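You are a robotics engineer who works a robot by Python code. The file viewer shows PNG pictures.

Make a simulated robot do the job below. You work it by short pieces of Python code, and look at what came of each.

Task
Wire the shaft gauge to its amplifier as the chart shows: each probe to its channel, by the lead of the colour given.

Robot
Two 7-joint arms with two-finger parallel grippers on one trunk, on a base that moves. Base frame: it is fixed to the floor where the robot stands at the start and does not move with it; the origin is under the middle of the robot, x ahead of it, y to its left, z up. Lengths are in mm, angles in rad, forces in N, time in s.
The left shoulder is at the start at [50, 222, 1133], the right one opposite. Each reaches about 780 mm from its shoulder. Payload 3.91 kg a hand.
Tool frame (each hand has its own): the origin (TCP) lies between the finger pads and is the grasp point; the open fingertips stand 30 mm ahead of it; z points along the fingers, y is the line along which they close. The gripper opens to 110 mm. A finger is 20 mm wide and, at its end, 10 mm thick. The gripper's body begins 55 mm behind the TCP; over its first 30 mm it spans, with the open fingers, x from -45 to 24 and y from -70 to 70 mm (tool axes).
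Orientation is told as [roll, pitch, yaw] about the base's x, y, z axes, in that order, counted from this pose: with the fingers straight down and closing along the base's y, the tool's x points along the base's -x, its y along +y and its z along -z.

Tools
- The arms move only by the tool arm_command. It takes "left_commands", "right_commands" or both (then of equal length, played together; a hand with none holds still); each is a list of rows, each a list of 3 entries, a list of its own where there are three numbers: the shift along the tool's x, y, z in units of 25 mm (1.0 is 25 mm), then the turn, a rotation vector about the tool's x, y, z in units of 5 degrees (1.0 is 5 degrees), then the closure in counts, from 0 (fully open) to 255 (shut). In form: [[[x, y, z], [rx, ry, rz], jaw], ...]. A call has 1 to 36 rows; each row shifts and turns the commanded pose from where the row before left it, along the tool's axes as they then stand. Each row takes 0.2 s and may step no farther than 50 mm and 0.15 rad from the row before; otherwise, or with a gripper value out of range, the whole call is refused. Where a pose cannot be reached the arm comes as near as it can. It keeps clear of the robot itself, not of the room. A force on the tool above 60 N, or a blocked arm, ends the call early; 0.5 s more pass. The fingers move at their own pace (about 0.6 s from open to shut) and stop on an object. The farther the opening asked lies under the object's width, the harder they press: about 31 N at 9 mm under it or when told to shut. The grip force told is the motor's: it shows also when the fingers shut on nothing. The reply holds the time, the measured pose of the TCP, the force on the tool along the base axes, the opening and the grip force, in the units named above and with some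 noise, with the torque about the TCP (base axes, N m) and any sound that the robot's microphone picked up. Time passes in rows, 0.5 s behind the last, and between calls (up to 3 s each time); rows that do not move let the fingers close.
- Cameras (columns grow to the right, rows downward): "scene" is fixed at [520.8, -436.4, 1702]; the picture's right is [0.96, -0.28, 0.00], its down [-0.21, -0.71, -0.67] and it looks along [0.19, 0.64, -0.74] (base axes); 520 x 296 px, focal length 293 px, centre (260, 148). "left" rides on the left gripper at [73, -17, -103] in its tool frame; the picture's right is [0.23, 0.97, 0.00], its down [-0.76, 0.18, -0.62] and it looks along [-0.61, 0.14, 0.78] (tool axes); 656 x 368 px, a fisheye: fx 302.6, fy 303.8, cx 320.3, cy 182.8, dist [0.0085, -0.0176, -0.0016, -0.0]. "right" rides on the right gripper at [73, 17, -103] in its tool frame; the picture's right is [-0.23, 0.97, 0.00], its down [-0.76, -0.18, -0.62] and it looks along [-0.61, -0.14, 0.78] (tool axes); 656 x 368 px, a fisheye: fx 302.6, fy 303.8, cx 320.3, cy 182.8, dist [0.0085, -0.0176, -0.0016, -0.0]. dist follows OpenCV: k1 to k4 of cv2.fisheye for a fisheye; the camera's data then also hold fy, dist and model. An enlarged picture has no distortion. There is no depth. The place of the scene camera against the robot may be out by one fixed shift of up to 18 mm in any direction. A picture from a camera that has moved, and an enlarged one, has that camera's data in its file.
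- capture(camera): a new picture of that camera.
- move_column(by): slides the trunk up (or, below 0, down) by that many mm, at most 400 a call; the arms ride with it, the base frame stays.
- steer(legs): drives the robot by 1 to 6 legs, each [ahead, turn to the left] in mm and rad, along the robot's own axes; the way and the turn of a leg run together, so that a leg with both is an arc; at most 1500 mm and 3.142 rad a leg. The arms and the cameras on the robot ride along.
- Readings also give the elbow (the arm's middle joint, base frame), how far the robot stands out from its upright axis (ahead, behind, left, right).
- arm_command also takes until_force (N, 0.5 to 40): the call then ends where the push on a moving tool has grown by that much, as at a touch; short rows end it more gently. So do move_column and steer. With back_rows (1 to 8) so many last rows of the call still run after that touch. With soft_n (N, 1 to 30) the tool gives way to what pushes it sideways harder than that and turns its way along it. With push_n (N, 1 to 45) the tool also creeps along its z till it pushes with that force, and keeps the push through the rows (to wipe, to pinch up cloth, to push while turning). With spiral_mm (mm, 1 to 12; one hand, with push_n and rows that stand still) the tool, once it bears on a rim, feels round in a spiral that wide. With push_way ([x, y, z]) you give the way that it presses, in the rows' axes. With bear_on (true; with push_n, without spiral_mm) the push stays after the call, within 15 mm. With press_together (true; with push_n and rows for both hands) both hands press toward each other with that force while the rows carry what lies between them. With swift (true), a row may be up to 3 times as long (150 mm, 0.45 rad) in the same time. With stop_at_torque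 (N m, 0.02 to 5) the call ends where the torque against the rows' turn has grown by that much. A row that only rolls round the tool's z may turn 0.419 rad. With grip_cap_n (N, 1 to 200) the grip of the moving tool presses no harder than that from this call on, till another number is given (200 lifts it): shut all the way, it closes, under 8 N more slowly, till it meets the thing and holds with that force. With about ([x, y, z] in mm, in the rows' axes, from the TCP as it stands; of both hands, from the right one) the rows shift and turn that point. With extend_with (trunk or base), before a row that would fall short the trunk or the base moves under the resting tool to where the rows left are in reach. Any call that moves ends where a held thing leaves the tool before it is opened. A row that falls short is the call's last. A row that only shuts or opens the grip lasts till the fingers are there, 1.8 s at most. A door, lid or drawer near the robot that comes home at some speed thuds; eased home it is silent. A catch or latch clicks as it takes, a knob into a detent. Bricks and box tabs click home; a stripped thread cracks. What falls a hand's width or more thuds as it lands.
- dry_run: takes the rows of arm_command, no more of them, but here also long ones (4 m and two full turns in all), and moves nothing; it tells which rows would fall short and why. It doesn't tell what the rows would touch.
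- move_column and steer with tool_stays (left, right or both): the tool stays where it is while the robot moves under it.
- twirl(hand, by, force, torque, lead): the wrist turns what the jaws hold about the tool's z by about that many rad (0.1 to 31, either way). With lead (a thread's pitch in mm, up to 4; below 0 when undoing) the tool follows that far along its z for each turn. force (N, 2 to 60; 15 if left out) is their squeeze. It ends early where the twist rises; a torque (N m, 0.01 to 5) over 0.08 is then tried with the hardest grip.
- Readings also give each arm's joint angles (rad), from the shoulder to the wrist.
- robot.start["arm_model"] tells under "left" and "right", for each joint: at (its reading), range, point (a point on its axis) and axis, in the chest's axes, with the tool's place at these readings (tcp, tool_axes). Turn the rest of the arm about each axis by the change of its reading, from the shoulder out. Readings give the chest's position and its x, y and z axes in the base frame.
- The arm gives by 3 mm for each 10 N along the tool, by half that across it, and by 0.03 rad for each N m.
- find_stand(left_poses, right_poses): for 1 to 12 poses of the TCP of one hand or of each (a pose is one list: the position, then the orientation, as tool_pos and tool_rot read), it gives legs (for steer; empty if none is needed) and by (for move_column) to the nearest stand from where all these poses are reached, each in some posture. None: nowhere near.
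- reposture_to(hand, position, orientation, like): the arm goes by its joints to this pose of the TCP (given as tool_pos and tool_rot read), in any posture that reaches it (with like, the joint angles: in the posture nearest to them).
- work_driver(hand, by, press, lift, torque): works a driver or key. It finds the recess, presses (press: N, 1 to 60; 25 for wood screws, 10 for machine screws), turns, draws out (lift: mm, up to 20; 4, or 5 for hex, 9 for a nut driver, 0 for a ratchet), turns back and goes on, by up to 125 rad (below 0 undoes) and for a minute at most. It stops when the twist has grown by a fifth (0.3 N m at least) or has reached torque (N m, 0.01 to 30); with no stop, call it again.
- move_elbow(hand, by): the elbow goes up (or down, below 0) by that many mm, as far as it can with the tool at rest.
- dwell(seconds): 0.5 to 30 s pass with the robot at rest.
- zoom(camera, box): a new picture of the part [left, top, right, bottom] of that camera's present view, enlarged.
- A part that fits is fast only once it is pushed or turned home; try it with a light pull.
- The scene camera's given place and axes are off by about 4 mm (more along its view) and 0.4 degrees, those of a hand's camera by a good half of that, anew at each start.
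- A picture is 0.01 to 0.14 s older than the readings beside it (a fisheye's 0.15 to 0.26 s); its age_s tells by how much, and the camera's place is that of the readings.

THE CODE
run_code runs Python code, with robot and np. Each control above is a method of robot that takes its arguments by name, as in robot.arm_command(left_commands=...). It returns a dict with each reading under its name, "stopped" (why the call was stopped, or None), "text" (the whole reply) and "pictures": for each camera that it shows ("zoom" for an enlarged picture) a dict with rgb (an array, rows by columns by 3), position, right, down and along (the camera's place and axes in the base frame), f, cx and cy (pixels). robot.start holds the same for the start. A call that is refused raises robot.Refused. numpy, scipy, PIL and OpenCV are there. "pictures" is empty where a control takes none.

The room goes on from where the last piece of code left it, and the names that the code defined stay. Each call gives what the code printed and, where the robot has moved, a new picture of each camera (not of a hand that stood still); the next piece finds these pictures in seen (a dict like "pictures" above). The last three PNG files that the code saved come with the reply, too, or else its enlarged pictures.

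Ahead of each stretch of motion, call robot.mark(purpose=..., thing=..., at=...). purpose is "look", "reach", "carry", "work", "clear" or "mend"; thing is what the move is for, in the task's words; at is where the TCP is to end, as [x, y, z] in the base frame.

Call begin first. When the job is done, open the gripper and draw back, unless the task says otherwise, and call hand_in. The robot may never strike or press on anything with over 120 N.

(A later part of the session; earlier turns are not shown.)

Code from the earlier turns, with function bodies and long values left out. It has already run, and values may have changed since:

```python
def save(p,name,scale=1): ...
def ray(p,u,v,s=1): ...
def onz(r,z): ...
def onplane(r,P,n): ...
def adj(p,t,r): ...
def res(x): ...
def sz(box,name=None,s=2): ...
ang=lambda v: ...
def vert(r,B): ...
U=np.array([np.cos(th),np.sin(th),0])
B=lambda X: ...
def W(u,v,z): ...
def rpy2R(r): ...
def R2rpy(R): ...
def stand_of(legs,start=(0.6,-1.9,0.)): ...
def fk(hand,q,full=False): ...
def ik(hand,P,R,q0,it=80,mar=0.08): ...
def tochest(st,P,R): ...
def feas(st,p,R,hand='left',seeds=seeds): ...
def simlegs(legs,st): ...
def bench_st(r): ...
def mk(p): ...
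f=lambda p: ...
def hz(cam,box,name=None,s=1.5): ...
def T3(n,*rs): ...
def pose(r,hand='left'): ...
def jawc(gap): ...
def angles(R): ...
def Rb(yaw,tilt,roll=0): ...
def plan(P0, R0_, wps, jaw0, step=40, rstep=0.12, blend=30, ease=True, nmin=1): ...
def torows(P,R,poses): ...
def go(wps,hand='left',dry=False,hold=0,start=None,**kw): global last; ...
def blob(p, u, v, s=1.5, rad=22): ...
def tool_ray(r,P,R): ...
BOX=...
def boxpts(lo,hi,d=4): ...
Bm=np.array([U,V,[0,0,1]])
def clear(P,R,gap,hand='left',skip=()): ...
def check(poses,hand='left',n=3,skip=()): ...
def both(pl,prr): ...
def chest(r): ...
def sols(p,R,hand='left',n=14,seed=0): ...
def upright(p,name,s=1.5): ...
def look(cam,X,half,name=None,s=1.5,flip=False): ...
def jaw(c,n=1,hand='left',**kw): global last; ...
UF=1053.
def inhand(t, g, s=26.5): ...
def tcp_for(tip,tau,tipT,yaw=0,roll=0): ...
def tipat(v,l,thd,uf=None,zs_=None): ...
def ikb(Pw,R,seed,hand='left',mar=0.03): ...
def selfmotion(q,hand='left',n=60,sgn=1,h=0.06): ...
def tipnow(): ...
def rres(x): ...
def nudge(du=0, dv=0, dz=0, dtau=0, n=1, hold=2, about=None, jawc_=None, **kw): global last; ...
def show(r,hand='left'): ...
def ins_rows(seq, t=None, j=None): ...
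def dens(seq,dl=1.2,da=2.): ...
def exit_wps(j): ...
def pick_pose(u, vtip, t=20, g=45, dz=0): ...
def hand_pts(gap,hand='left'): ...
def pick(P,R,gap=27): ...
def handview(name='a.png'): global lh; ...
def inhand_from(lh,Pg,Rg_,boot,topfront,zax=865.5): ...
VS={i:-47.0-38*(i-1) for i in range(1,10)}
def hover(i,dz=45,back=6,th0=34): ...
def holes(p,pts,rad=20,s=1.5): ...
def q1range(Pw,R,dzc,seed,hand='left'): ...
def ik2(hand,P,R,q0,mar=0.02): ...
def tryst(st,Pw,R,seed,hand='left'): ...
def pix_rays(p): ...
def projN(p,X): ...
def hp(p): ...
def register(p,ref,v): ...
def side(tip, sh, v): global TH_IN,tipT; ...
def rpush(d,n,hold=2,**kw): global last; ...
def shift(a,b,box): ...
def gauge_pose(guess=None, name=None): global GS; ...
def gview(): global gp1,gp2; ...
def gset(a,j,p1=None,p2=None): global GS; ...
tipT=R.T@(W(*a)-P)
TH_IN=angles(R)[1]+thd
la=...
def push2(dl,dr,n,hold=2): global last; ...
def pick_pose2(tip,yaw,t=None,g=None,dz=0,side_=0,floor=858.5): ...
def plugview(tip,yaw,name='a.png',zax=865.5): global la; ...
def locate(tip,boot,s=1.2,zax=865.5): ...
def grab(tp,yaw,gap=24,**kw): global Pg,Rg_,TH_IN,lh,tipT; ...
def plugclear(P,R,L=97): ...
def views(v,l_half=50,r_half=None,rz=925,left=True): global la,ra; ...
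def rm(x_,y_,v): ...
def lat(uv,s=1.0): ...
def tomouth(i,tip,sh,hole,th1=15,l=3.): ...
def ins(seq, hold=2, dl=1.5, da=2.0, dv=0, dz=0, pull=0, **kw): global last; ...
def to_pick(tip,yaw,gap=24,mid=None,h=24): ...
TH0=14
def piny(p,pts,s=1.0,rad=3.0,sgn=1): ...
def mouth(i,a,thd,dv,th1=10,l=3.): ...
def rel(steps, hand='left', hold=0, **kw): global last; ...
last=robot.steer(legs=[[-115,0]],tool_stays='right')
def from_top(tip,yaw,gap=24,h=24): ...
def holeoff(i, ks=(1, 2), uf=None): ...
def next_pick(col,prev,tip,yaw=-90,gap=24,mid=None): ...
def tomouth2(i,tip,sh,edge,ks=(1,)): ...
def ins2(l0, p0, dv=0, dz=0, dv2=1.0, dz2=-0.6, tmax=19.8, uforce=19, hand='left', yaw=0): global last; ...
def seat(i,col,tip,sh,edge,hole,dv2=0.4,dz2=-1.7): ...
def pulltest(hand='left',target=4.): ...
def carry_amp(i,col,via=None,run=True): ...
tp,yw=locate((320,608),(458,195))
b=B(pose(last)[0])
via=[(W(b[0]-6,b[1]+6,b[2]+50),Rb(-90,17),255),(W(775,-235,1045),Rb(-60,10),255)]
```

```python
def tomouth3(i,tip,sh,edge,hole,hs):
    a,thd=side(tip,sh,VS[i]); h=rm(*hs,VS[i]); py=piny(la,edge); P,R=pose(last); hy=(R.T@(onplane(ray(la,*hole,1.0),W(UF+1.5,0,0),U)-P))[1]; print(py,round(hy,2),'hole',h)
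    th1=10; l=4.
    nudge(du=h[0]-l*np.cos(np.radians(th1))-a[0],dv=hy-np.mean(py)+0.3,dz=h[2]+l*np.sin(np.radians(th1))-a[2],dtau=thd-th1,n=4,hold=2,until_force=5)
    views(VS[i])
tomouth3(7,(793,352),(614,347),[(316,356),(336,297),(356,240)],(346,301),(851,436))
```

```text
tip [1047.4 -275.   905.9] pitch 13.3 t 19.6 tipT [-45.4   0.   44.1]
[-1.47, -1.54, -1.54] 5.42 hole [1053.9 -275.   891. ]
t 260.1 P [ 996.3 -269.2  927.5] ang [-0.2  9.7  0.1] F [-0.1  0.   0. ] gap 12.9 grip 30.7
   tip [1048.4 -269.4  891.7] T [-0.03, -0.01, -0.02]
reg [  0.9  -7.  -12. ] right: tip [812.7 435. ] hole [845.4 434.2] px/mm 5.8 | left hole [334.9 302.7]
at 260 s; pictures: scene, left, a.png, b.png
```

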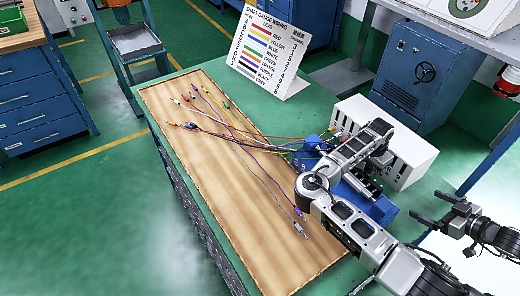

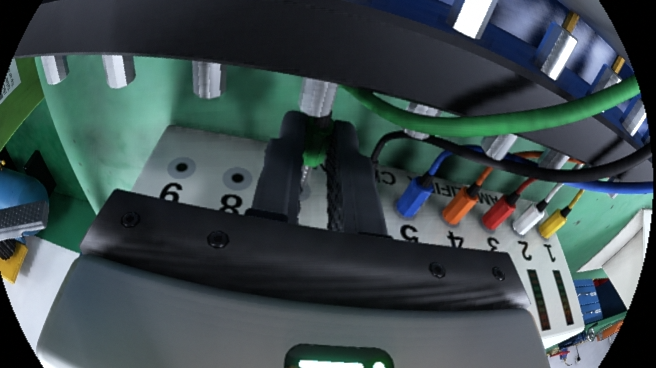

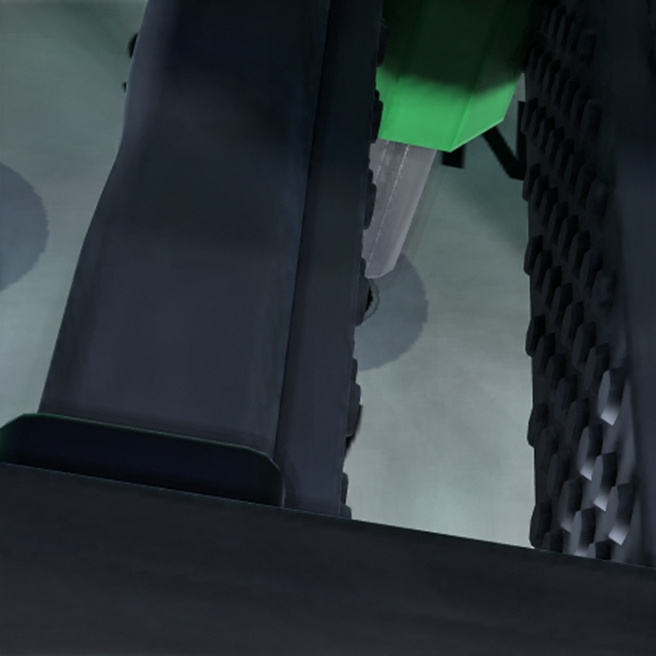

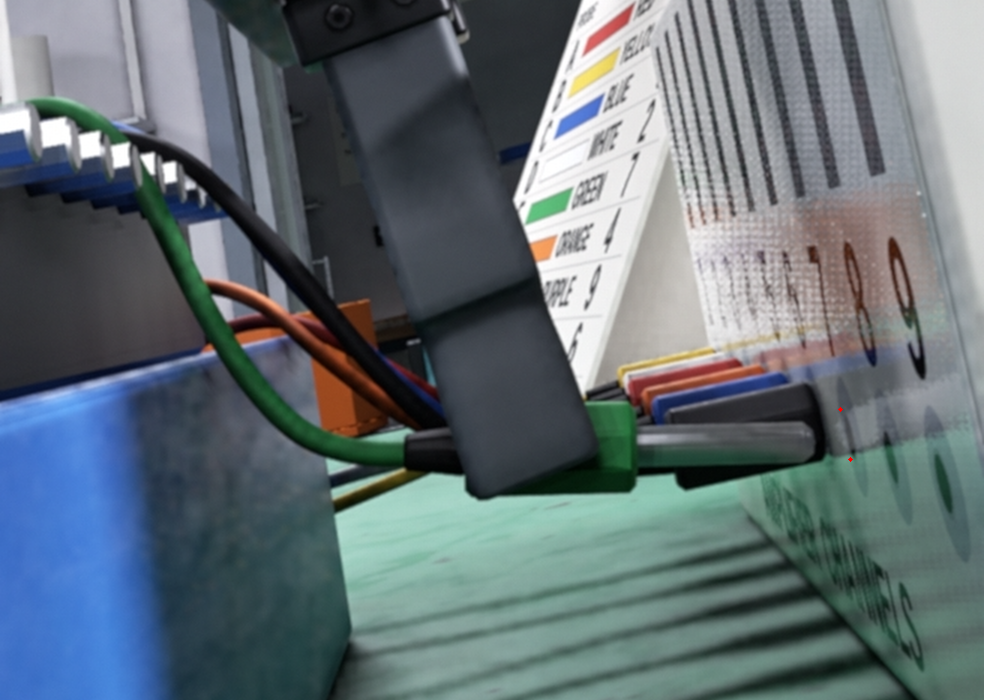

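```python
seat(7,'green',(813,441),(637,447),[(393,270),(415,210),(436,152)],(346,299))
```

```text
tip [1047.5 -275.   891.4] pitch 10.2 t 19.8 tipT [-44.5   0.   44.2]
l0 -7.0 dz 0.9 dv -0.5
t 266.1 P [1028.2 -271.8  917.7] ang [-0.5 19.  -0.6] F [-5.4 -3.8  1. ] gap 12.9 grip 30.8
    ['heard: snap', "stopped in row 27 (left hand): the force on the tool changed by as much as was asked; the commanded pose now lies on the row's line, as far along as the tool got"]
   T [-0.05, 0.06, -0.06] 28
t 267.0 P [1026.3 -272.   915.8] ang [-0.2 20.1 -0.3] F [ 3.9 -2.3  0.2] gap 12.9 grip 31.1
   T [-0.04, -0.06, -0.1]
reg [  0.9  -8.  -11. ] right: tip [1018.7  404.4] hole [843.7 434.6] px/mm 5.8 | left hole [332.2 305.9]
at 267 s; pictures: scene, left, a.png, b.png
```

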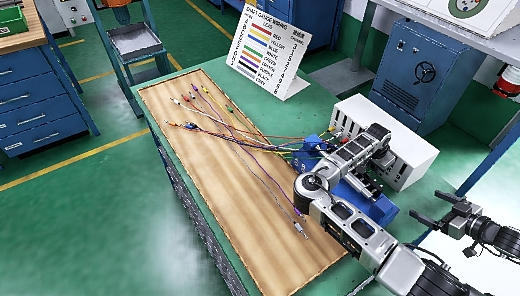

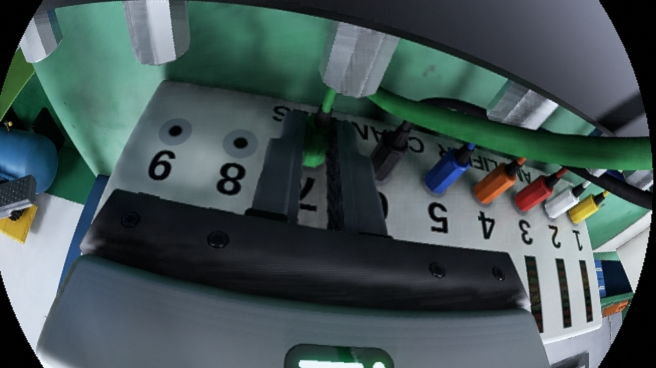

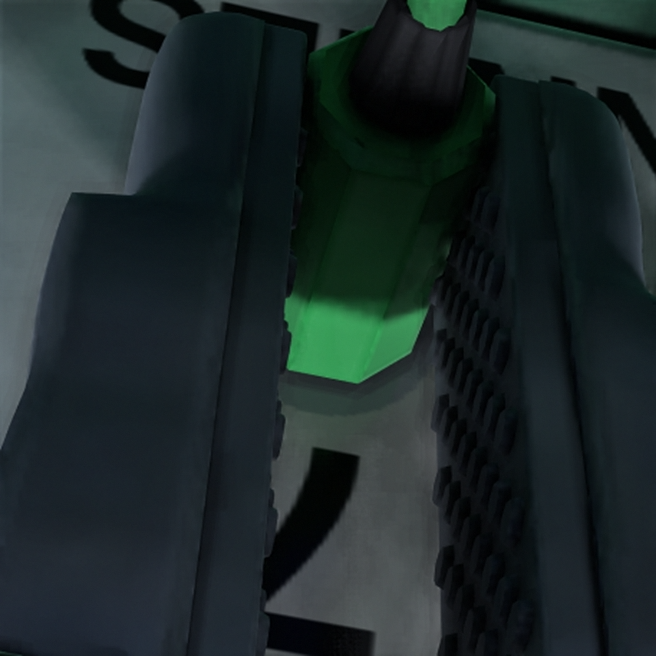

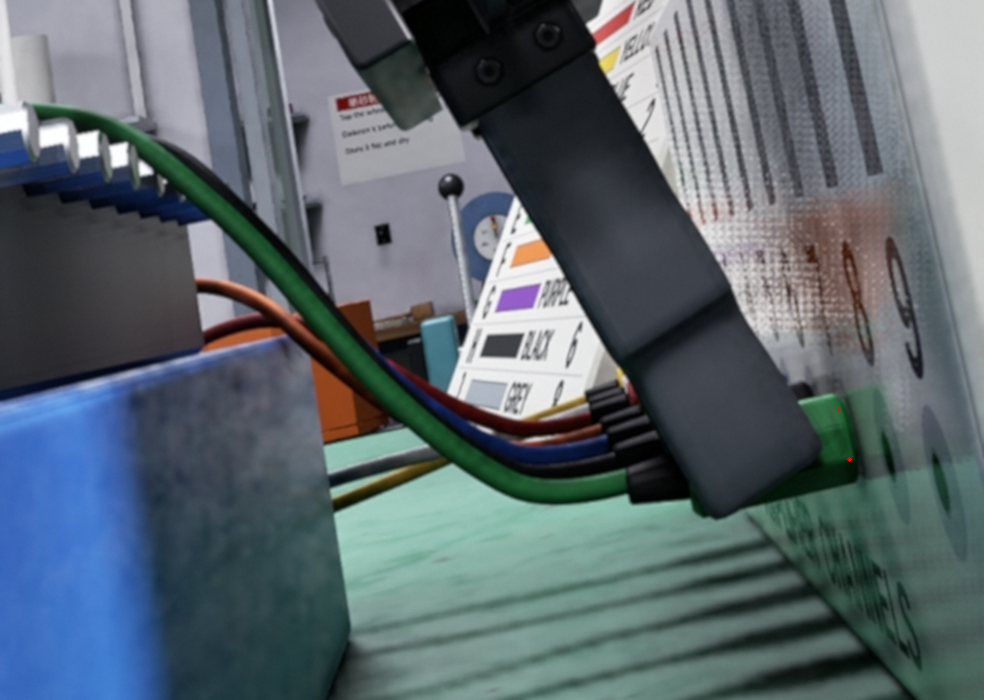

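```python
next_pick('grey','green lead in channel 7',(683,-336))
```

```text
clear [(18.3, 0, ('finger', 'amp')), (23.2, 19, ('finger', 'tray')), (29.7, 19, ('finger', 'table'))]
22 every row is in reach
t 268.1 P [1026.4 -272.   916.4] ang [-0.2 20.1 -0.3] F [ 0.7  0.2 -0.5] gap 23.9 grip 0.1
t 272.9 P [ 680.3 -278.2  914.6] ang [-89.4  19.8  -0.5] F [ 0.5 -0.6  1.2] gap 23.9 grip 0.0
[1.328, 2.236, -1.63, 1.778, 1.923, -1.532, -2.318]
expect tip [331.5 599.9] boot [464.3 204.8]
at 273 s; pictures: scene, left, a.png
```

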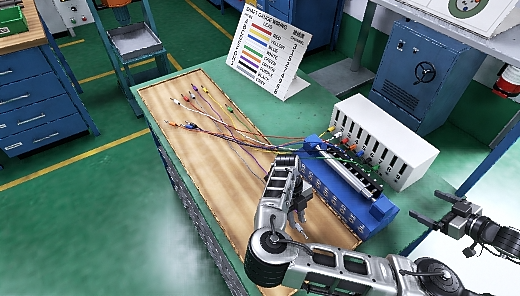

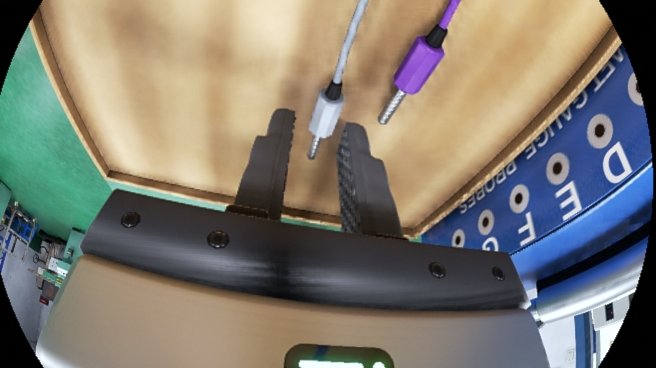

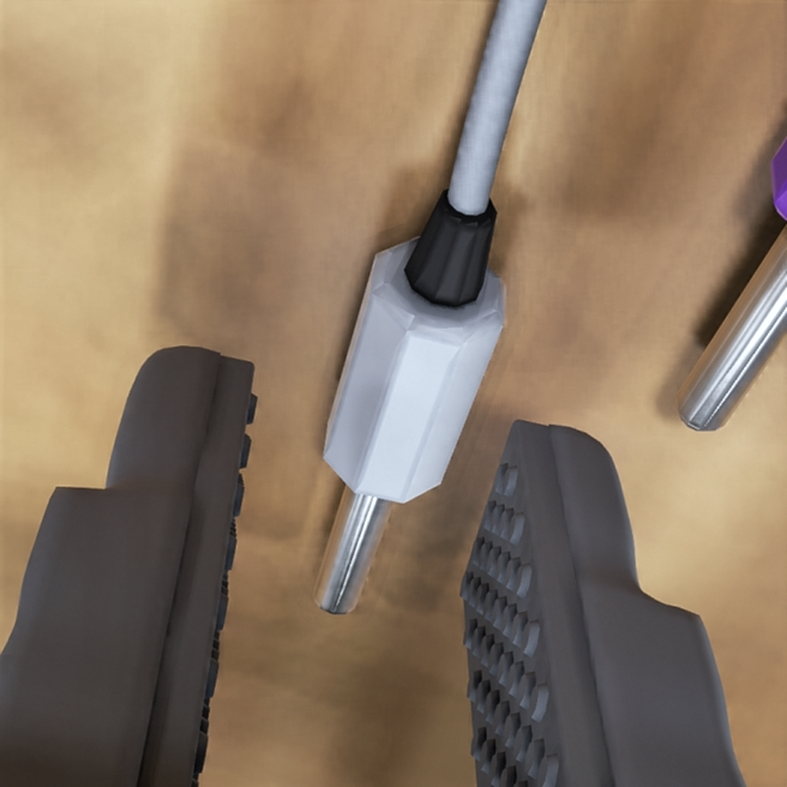

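```python
tp,yw=locate((334,604),(471,203))
grab(tp,yw,gap=24); save(lh,'g.png',0.8)
if abs(last['left_finger_gap']-13)<0.6: carry_amp(8,'grey')
```

```text
tip [ 683.8 -335.6] yaw -90.1 len 68.2
t 274.0 P [ 684.9 -281.4  895.4] ang [-90.2  19.7   0.2] F [ 0.1 -0.3  1. ] gap 23.9 grip 0.0
t 275.9 P [ 683.7 -282.4  889.5] ang [-90.3  20.1  -0.1] F [ 0.4  0.6 -0.1] gap 23.9 grip 0.1
    ["stopped in row 7 (left hand): the force on the tool changed by as much as was asked; the commanded pose now lies on the row's line, as far along as the tool got"]
t 276.7 P [ 683.7 -282.4  889.5] ang [-90.3  20.1  -0.1] F [ 0.3 -0.3  0.2] gap 12.9 grip 30.8
tipT [-41.7   0.   40.8] 20.110818609091883
clear [(21.7, 22, ('side', 'amp')), (33.2, 0, ('finger', 'tray')), (37.8, 22, ('body', 'amp'))]
plug [(0.9, 'probes'), (1.8, 'gauge'), (1.8, 'gauge')]
30 every row is in reach
t 282.0 P [ 999.4 -310.1  941.6] ang [-0.1  6.2  0.1] F [-0.8 -0.1  0.8] gap 12.9 grip 31.3
[0.744, 1.365, -0.614, 1.742, 1.436, -1.623, 0.051] tip [1045.3 -310.1  905.5]
reg [ 1. -7. -9.] right: tip [775.5 351.7] hole [841.9 430.3] px/mm 5.8 | left hole [332.2 311.8]
at 282 s; pictures: scene, left, g.png, a.png, b.png
```

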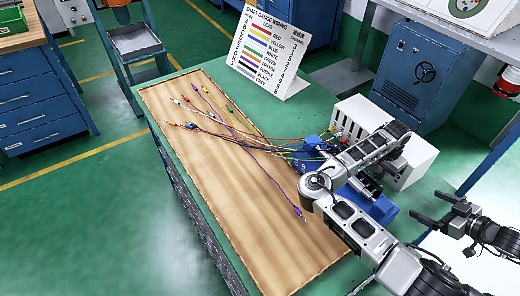

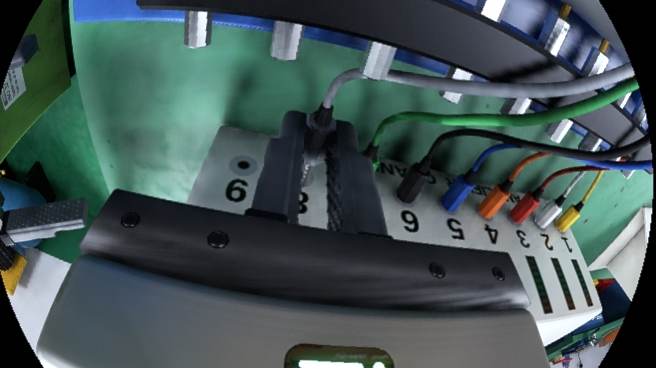

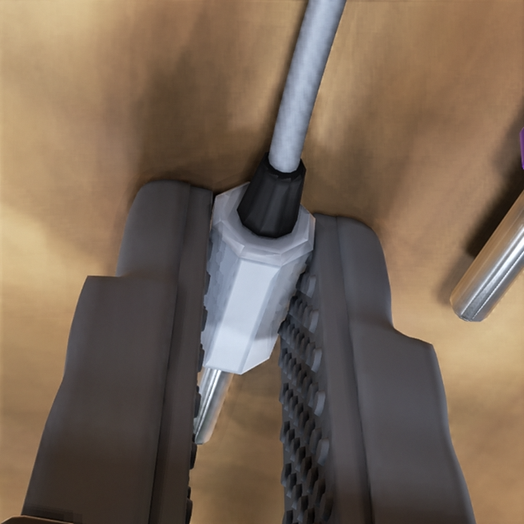

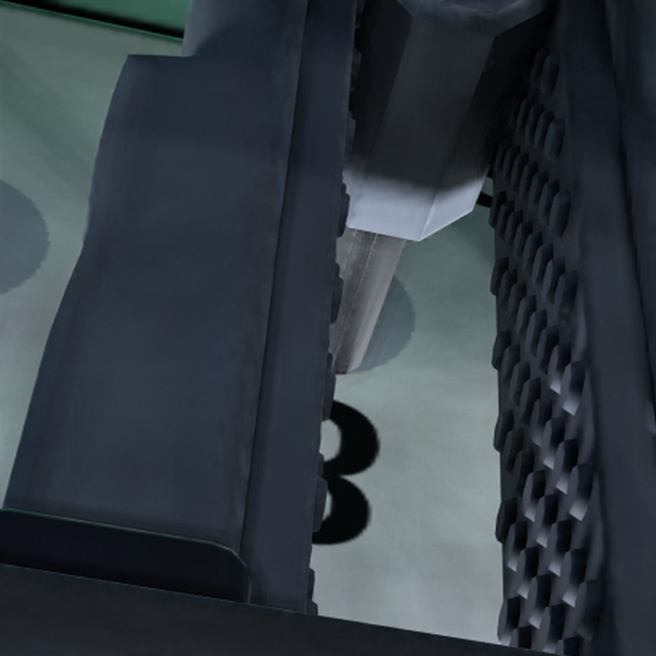

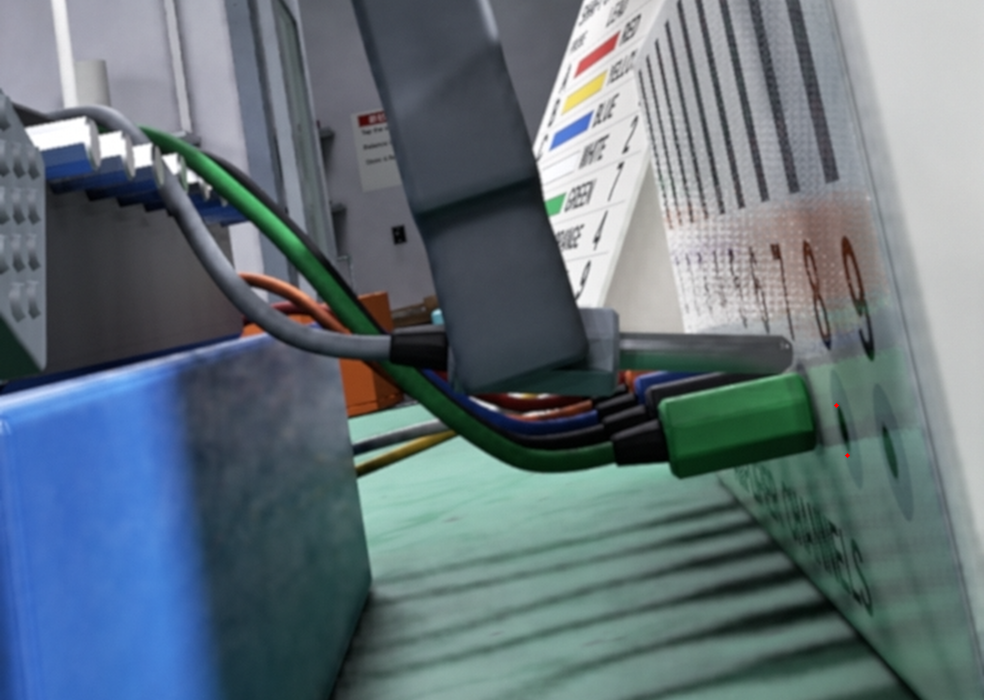

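```python
tomouth3(8,(793,355),(619,351),[(358,368),(381,305),(404,243)],(334,303),(843,431))
```

```text
tip [1047.6 -313.   904.6] pitch 13.1 t 19.3 tipT [-44.   0.  42.]
[-3.53, -3.43, -3.32] -2.82 hole [1053.1 -313.   891.2]
t 283.4 P [ 998.8 -310.8  926.1] ang [-0.1  9.1  0.2] F [-0.2  0.4  0. ] gap 12.9 grip 31.4
   tip [1048.8 -310.8  891.6] T [-0.01, 0.03, -0.01]
reg [  1.  -7. -11.] right: tip [815.1 429.4] hole [842.3 427.2] px/mm 5.8 | left hole [333.8 303.7]
at 283 s; pictures: scene, left, a.png, b.png
```

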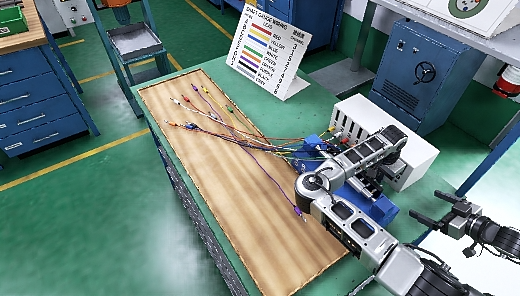

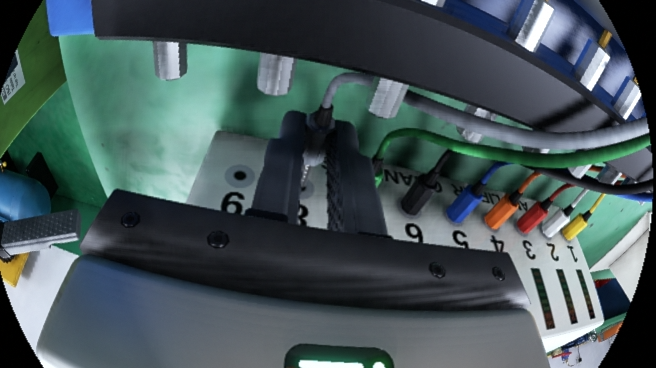

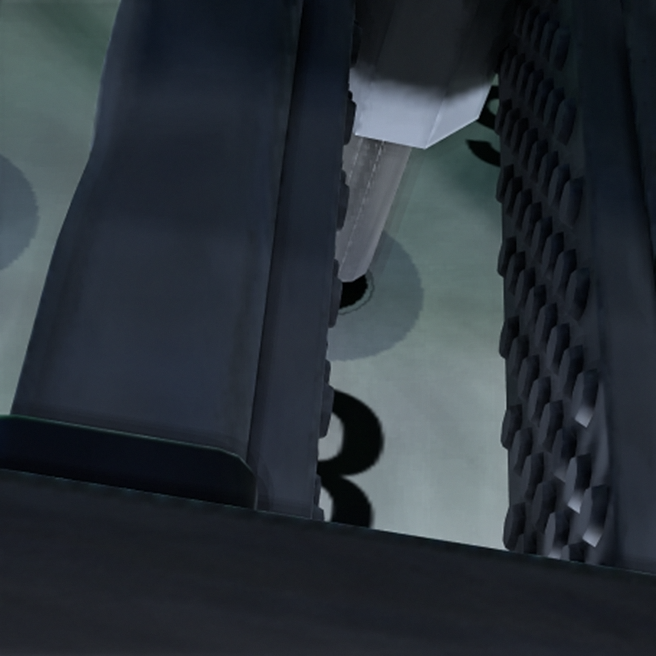

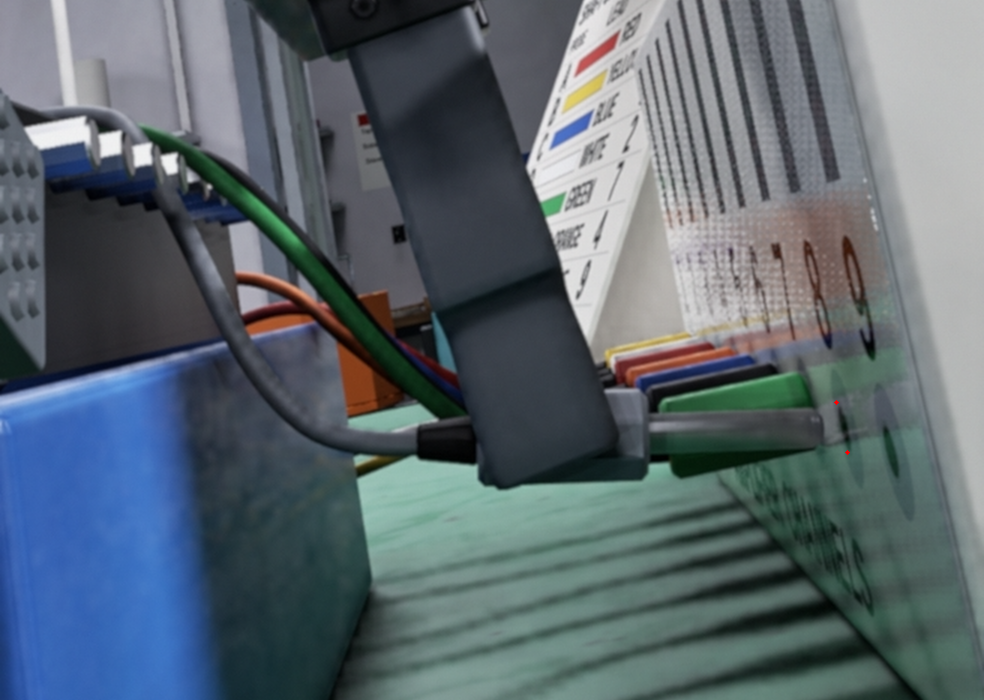

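```python
def seat(i,col,tip,sh,edge,hole,hs,dv2=0.,dz2=-1.7):
    a,thd=side(tip,sh,VS[i]); h=rm(*hs,VS[i]); l0=a[0]-h[0]-0.5
    py=piny(la,edge); P,R=pose(last); hy=(R.T@(onplane(ray(la,*hole,1.0),W(UF+1.5,0,0),U)-P))[1]; dv=hy-np.mean(py)-0.2
    dz=(h[2]-l0*np.sin(np.radians(thd)))-a[2]; print('l0',round(l0,1),'dz',round(dz,1),'dv',round(dv,1))
    robot.mark(purpose='work',thing=f'{col} lead into channel {i}',at=list(W(1028,VS[i]+2,917)))
    if ins2(l0,thd,dv=dv,dz=dz,dv2=dv2,dz2=dz2): pulltest()
    views(VS[i])
seat(8,'grey',(823,429),(649,434),[(367,272),(389,210),(411,150)],(341,287),(843,431))
```

```text
tip [1049.8 -313.   891.7] pitch 10.5 t 19.6 tipT [-44.9   0.   42.1]
l0 -3.7 dz -0.3 dv 1.1
t 289.1 P [1028.4 -311.1  915.8] ang [-0.3 19.3 -0.3] F [-4.5  0.6  3. ] gap 12.9 grip 31.3
    ['heard: snap', "stopped in row 26 (left hand): the force on the tool changed by as much as was asked; the commanded pose now lies on the row's line, as far along as the tool got"]
   T [-0.03, 0.11, -0.06] 26
t 290.0 P [1027.  -311.2  914.3] ang [-0.1 20.2 -0.1] F [3.2 0.8 3.6] gap 12.9 grip 31.4
   T [0.02, 0.03, -0.02]
reg [  0.9  -8.  -10. ] right: tip [1015.3  393.4] hole [840.5 428.5] px/mm 5.8 | left hole [332.7 304.8]
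at 290 s; pictures: scene, left, a.png, b.png
```

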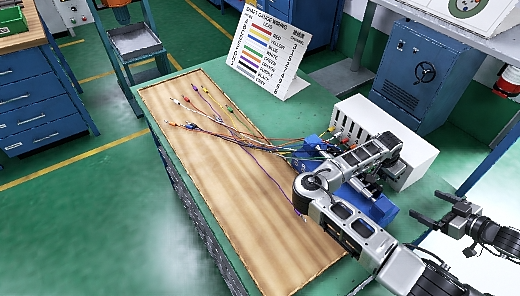

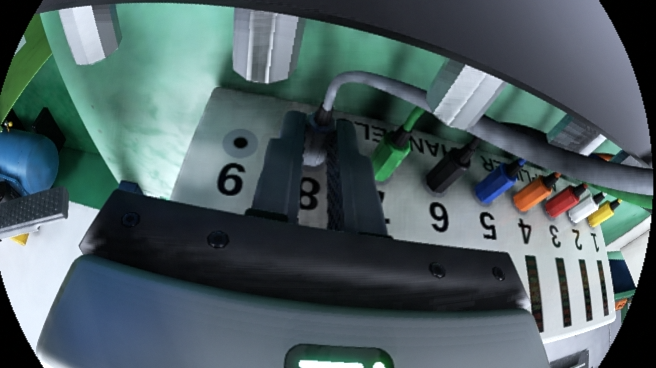

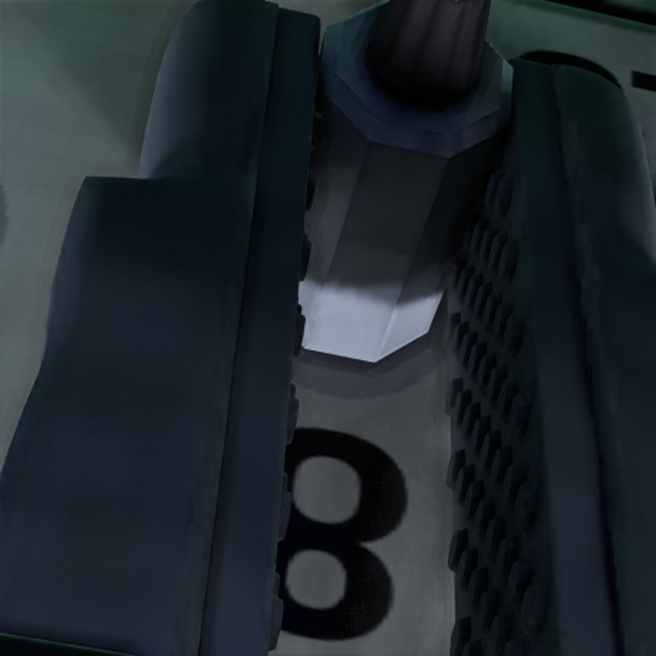

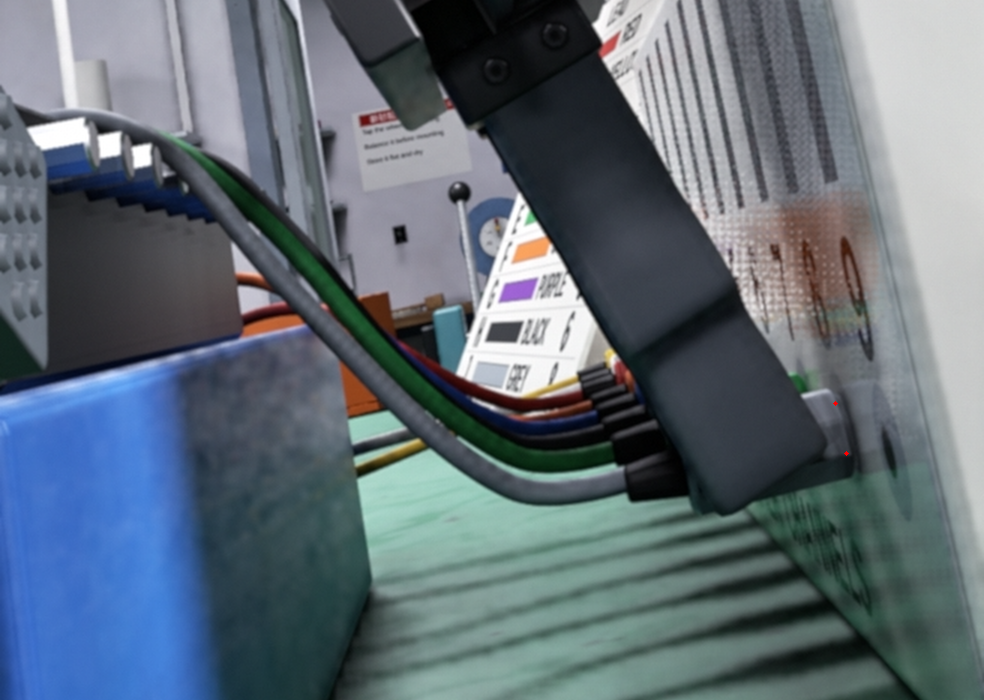

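```python
for t in (19,20):
    for l in (12,19,29):
        Pq,Rq=tcp_for(tipat(VS[9]+2,l,0),t,tipT); print(t,l,clear(Pq,Rq,13)[:3])
next_pick('purple','grey lead in channel 8',(716.5,-291.5))
```

```text
19 12 [(4.7, 'cam', 'shaft'), (6.2, 'cam', 'blkR'), (17.1, 'cam', 'probes')]
19 19 [(5.9, 'cam', 'shaft'), (6.2, 'cam', 'blkR'), (14.9, 'cam', 'bar')]
19 29 [(4.9, 'side', 'amp'), (7.9, 'finger', 'amp'), (8.0, 'cam', 'blkR')]
20 12 [(1.8, 'cam', 'shaft'), (5.5, 'cam', 'blkR'), (15.0, 'cam', 'probes')]
20 19 [(2.8, 'cam', 'shaft'), (5.5, 'cam', 'blkR'), (12.8, 'cam', 'probes')]
20 29 [(5.8, 'cam', 'blkR'), (6.5, 'side', 'amp'), (7.9, 'finger', 'amp')]
clear [(17.3, 0, ('finger', 'amp')), (23.2, 19, ('finger', 'tray')), (29.7, 19, ('finger', 'table'))]
22 every row is in reach
t 291.0 P [1027.  -311.2  914.3] ang [-0.1 20.1 -0.1] F [0.5 0.6 0.3] gap 23.8 grip 0.1
t 296.1 P [ 716.1 -236.4  913.6] ang [-89.9  20.   -0.3] F [-0.6 -0.3 -0.6] gap 23.8 grip 0.1
[1.234, 2.061, -1.55, 1.578, 1.983, -1.541, -2.353]
expect tip [331.  609.9] boot [464.9 195.6]
at 296 s; pictures: scene, left, a.png
```

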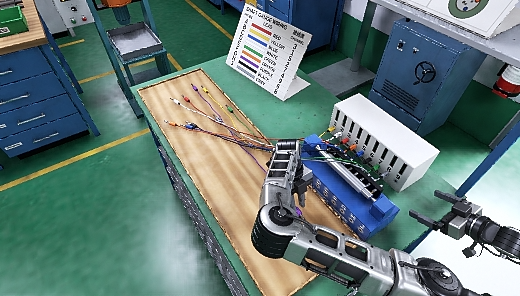

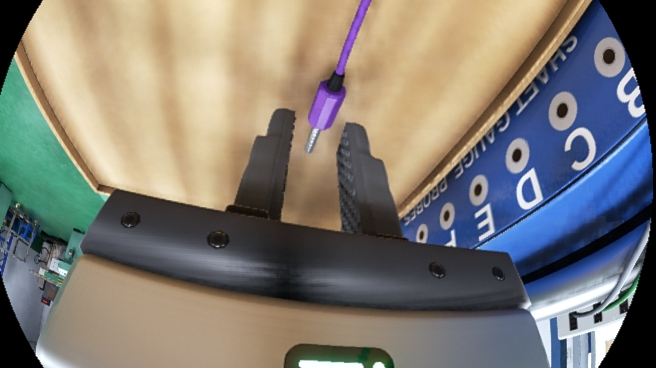

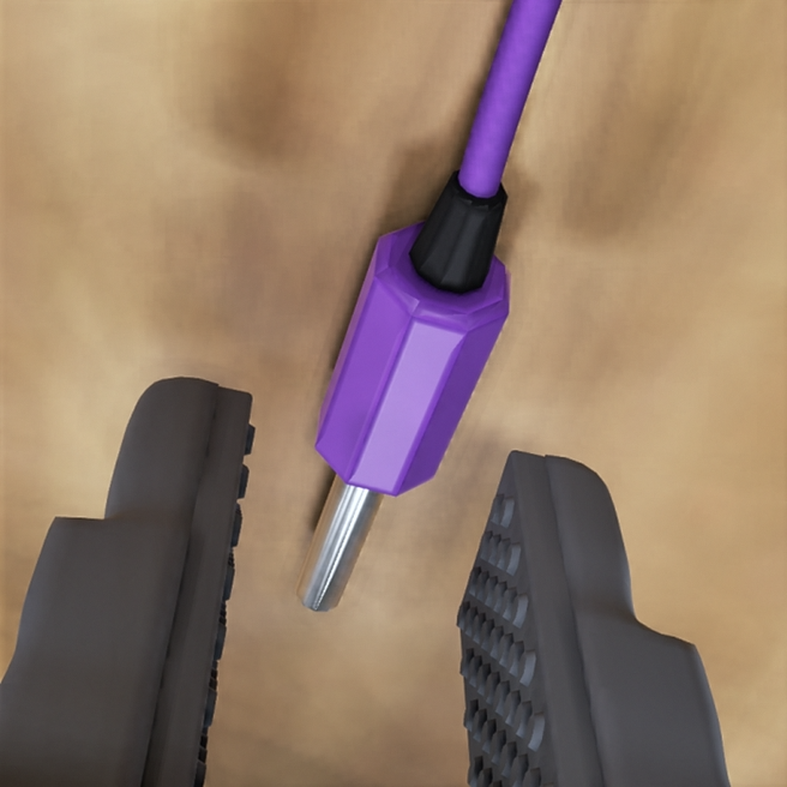

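```python
tp,yw=locate((318,601),(482,185))
grab(tp,yw,gap=24); save(lh,'g.png',0.8)
if abs(last['left_finger_gap']-13)<0.6: carry_amp(9,'purple')
```

```text
tip [ 714.8 -289.9] yaw -92.7 len 67.3
t 297.1 P [ 716.7 -233.8  895.4] ang [-92.7  19.9  -0.1] F [-0.4  0.2  1.2] gap 23.8 grip 0.1
t 299.3 P [ 716.4 -236.   889. ] ang [-92.8  20.1   0.3] F [-0.5  0.5  0.1] gap 23.8 grip 0.1
    ["stopped in row 7 (left hand): the force on the tool changed by as much as was asked; the commanded pose now lies on the row's line, as far along as the tool got"]
t 300.0 P [ 716.3 -236.   889. ] ang [-92.8  20.1   0.3] F [0.8 0.3 0.1] gap 13.2 grip 30.8
tipT [-42.5   0.   40.6] 20.110818609091893
clear [(22.1, 22, ('side', 'amp')), (33.2, 0, ('finger', 'tray')), (38.5, 22, ('body', 'amp'))]
plug [(0.9, 'probes'), (1.8, 'gauge'), (1.8, 'gauge')]
30 every row is in reach
t 305.3 P [ 998.7 -348.7  941.6] ang [-0.2  6.2  0.1] F [-0.6 -0.2  0.5] gap 13.2 grip 31.1
[0.742, 1.353, -0.646, 1.866, 1.428, -1.614, 0.182] tip [1045.4 -348.8  905.8]
reg [  0.8 -16.  -18. ] right: tip [757.9 327.3] hole [823.1 406.5] px/mm 5.7 | left hole [331.4 311.2]
at 305 s; pictures: scene, left, g.png, a.png, b.png
```

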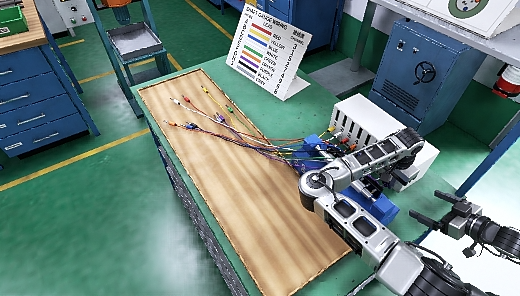

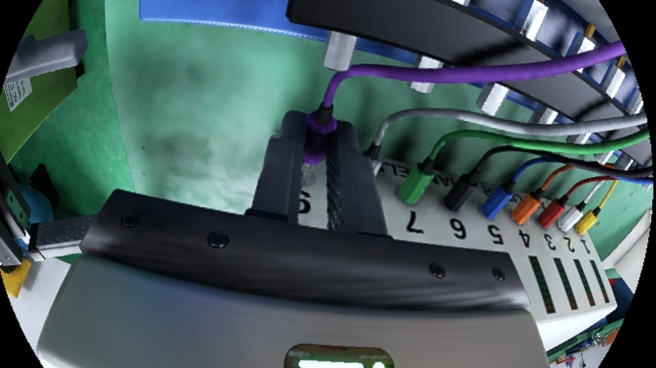

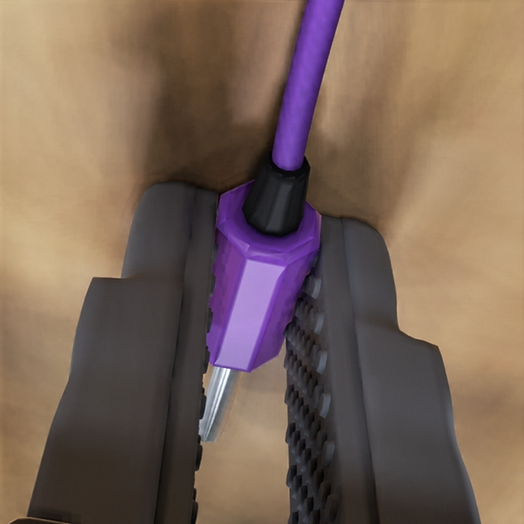

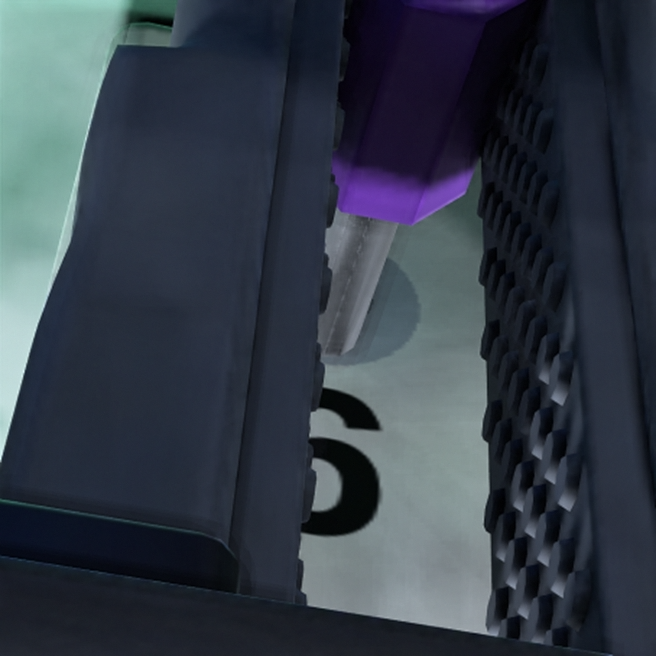

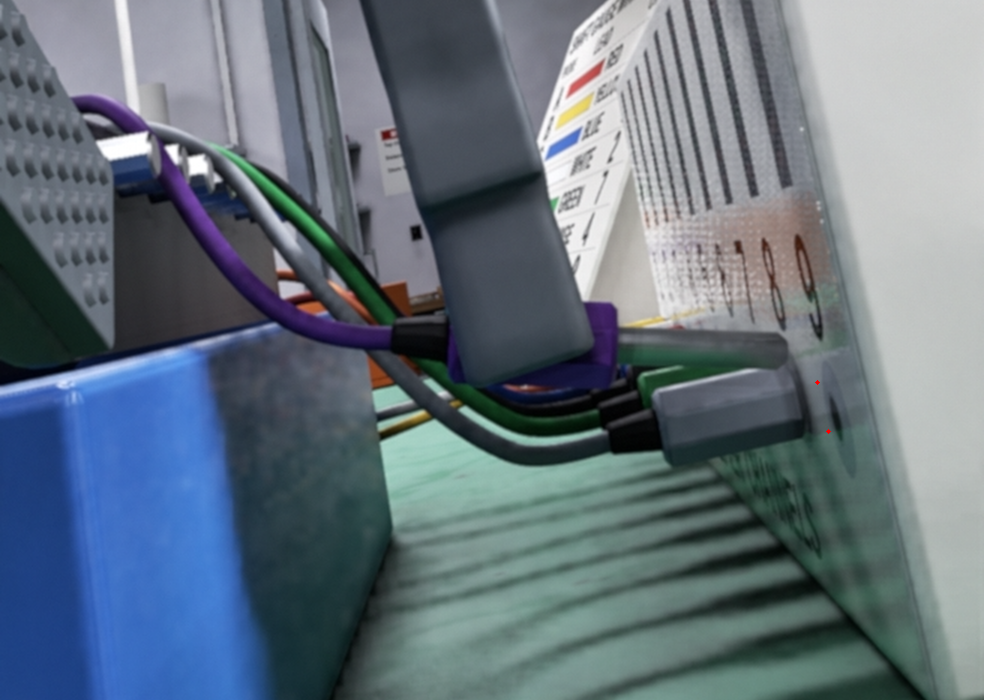

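```python
tomouth3(9,(788,351),(617,345),[(354,346),(376,285),(398,226)],(338,296),(836,418))
```

```text
tip [1049.2 -351.   901.2] pitch 13.8 t 20.0 tipT [-45.8   0.   45.6]
[-3.29, -3.24, -3.13] -1.61 hole [1054.7 -351.   889. ]
t 306.7 P [ 999.2 -347.7  925.9] ang [ 0.3  9.5 -0.1] F [0.8 0.3 0.7] gap 13.2 grip 30.9
   tip [1051.9 -347.4  888.5] T [-0.0, 0.03, 0.02]
reg [  0.8 -12.  -11. ] right: tip [822.1 433.3] hole [829.2 417. ] px/mm 5.7 | left hole [335.  303.6]
at 307 s; pictures: scene, left, a.png, b.png
```

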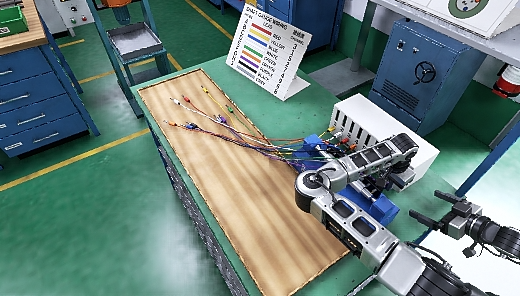

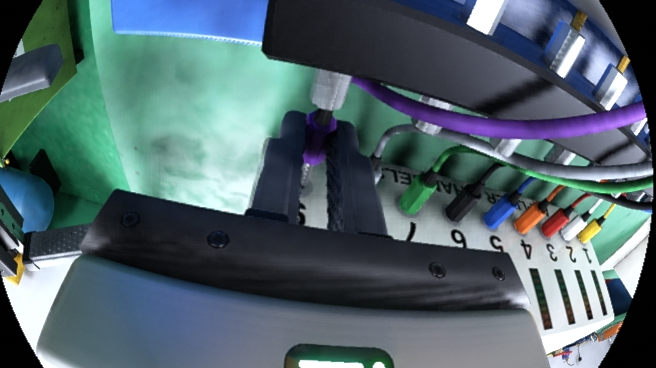

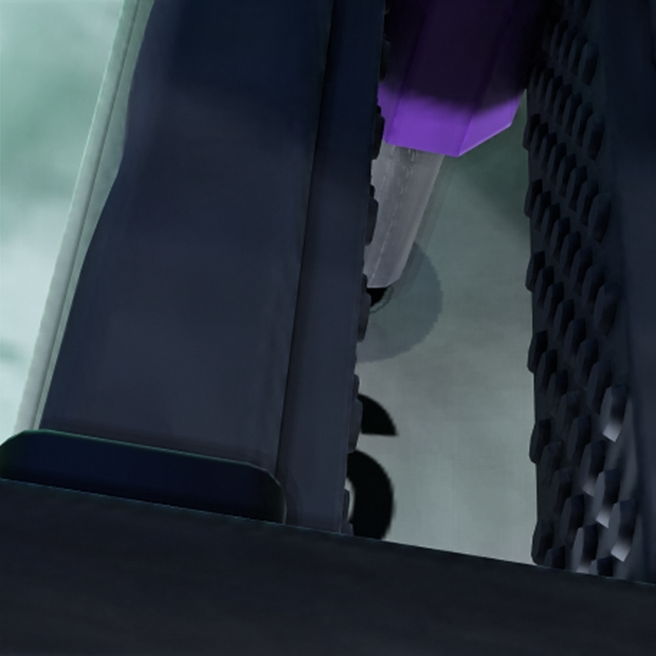

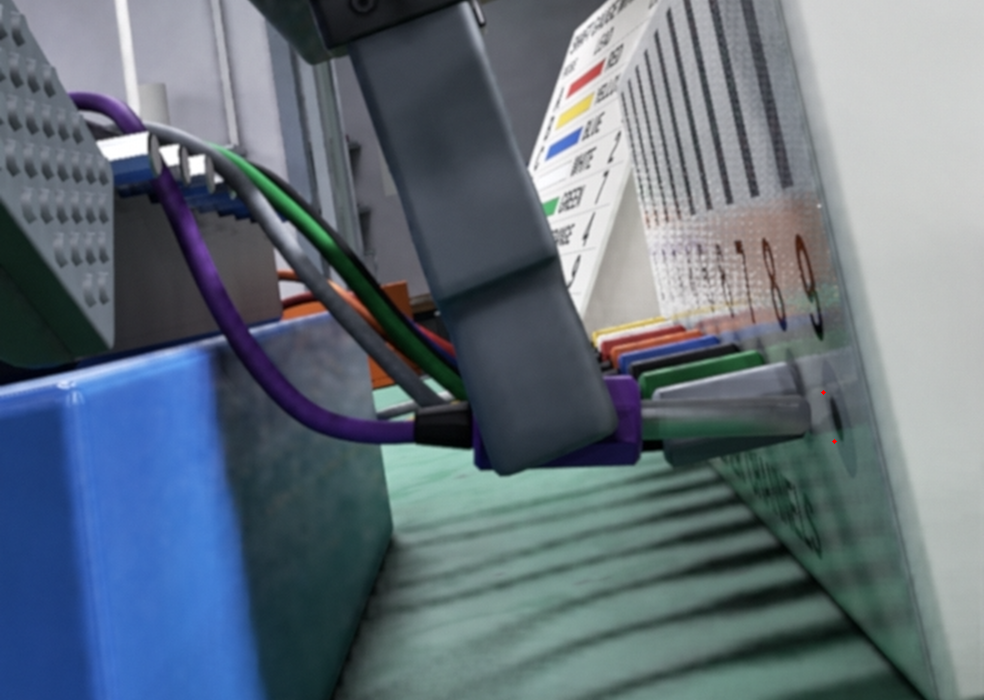

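```python
seat(9,'purple',(810,415),(641,419),[(400,280),(422,218),(443,158)],(360,287),(837,417),dz2=-1.3)
```

```text
tip [1049.8 -351.   892.3] pitch 10.8 t 20.3 tipT [-44.4   0.   41.5]
l0 -4.9 dz -0.3 dv -0.2
t 312.2 P [1027.7 -349.5  916.9] ang [-0.  19.5 -0.2] F [-5.6  0.2  2.8] gap 13.2 grip 30.4
    ['heard: snap', "stopped in row 25 (left hand): the force on the tool changed by as much as was asked; the commanded pose now lies on the row's line, as far along as the tool got"]
   T [0.02, 0.09, -0.03] 26
t 313.1 P [1027.4 -349.2  915.5] ang [-0.3 20.7 -0.1] F [7.  1.  1.3] gap 13.2 grip 30.8
   T [-0.03, -0.05, 0.01]
reg [  0.7 -13.  -10. ] right: tip [995.2 370.7] hole [828.1 417.4] px/mm 5.7 | left hole [332.2 304.2]
at 313 s; pictures: scene, left, a.png, b.png
```

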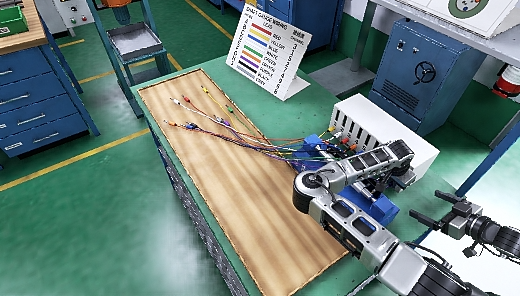

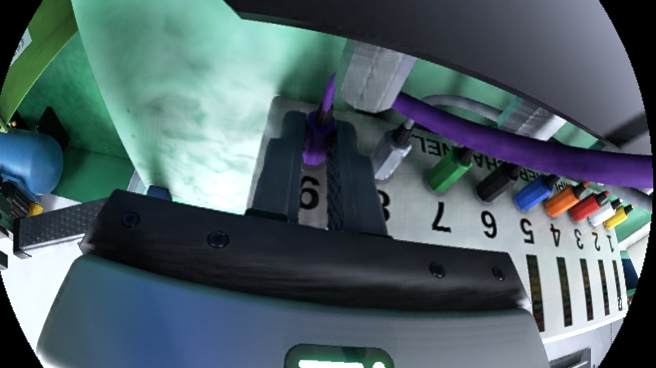

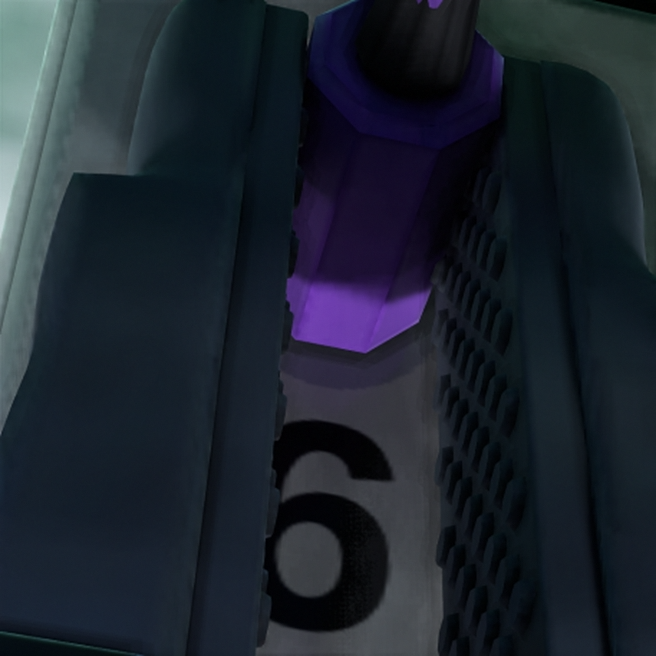

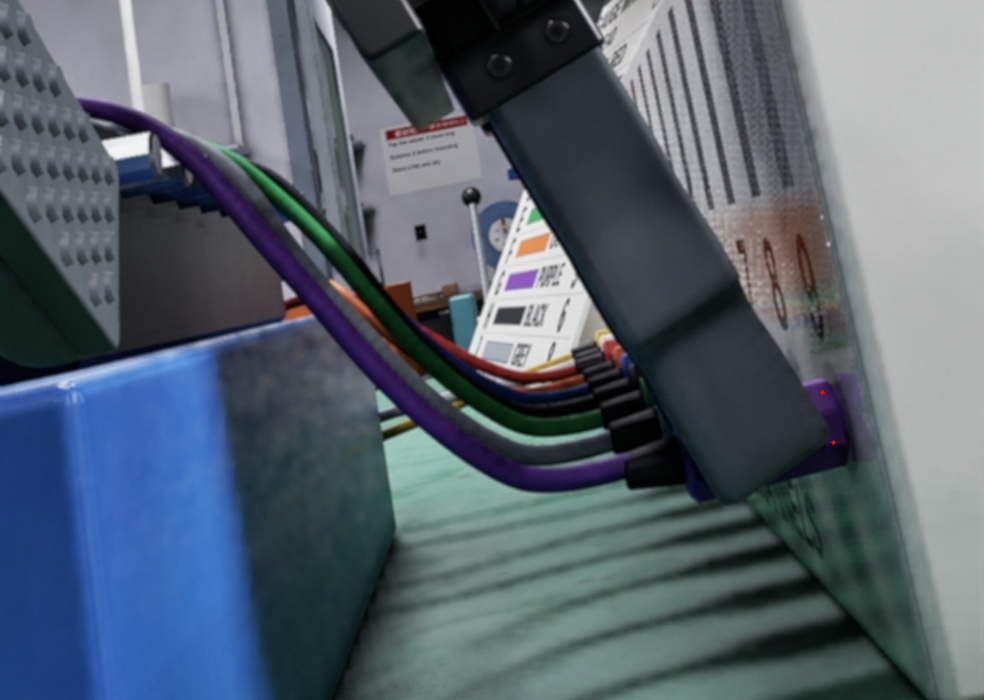

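```python
s1=sz([150,75,250,150],'a.png',2.0); s2=sz([230,110,340,190],'b.png',2.0)
print(s1['rgb'].shape,s2['rgb'].shape)
```

```text
(296, 520, 3) (296, 520, 3)
at 313 s; pictures: a.png, b.png
```

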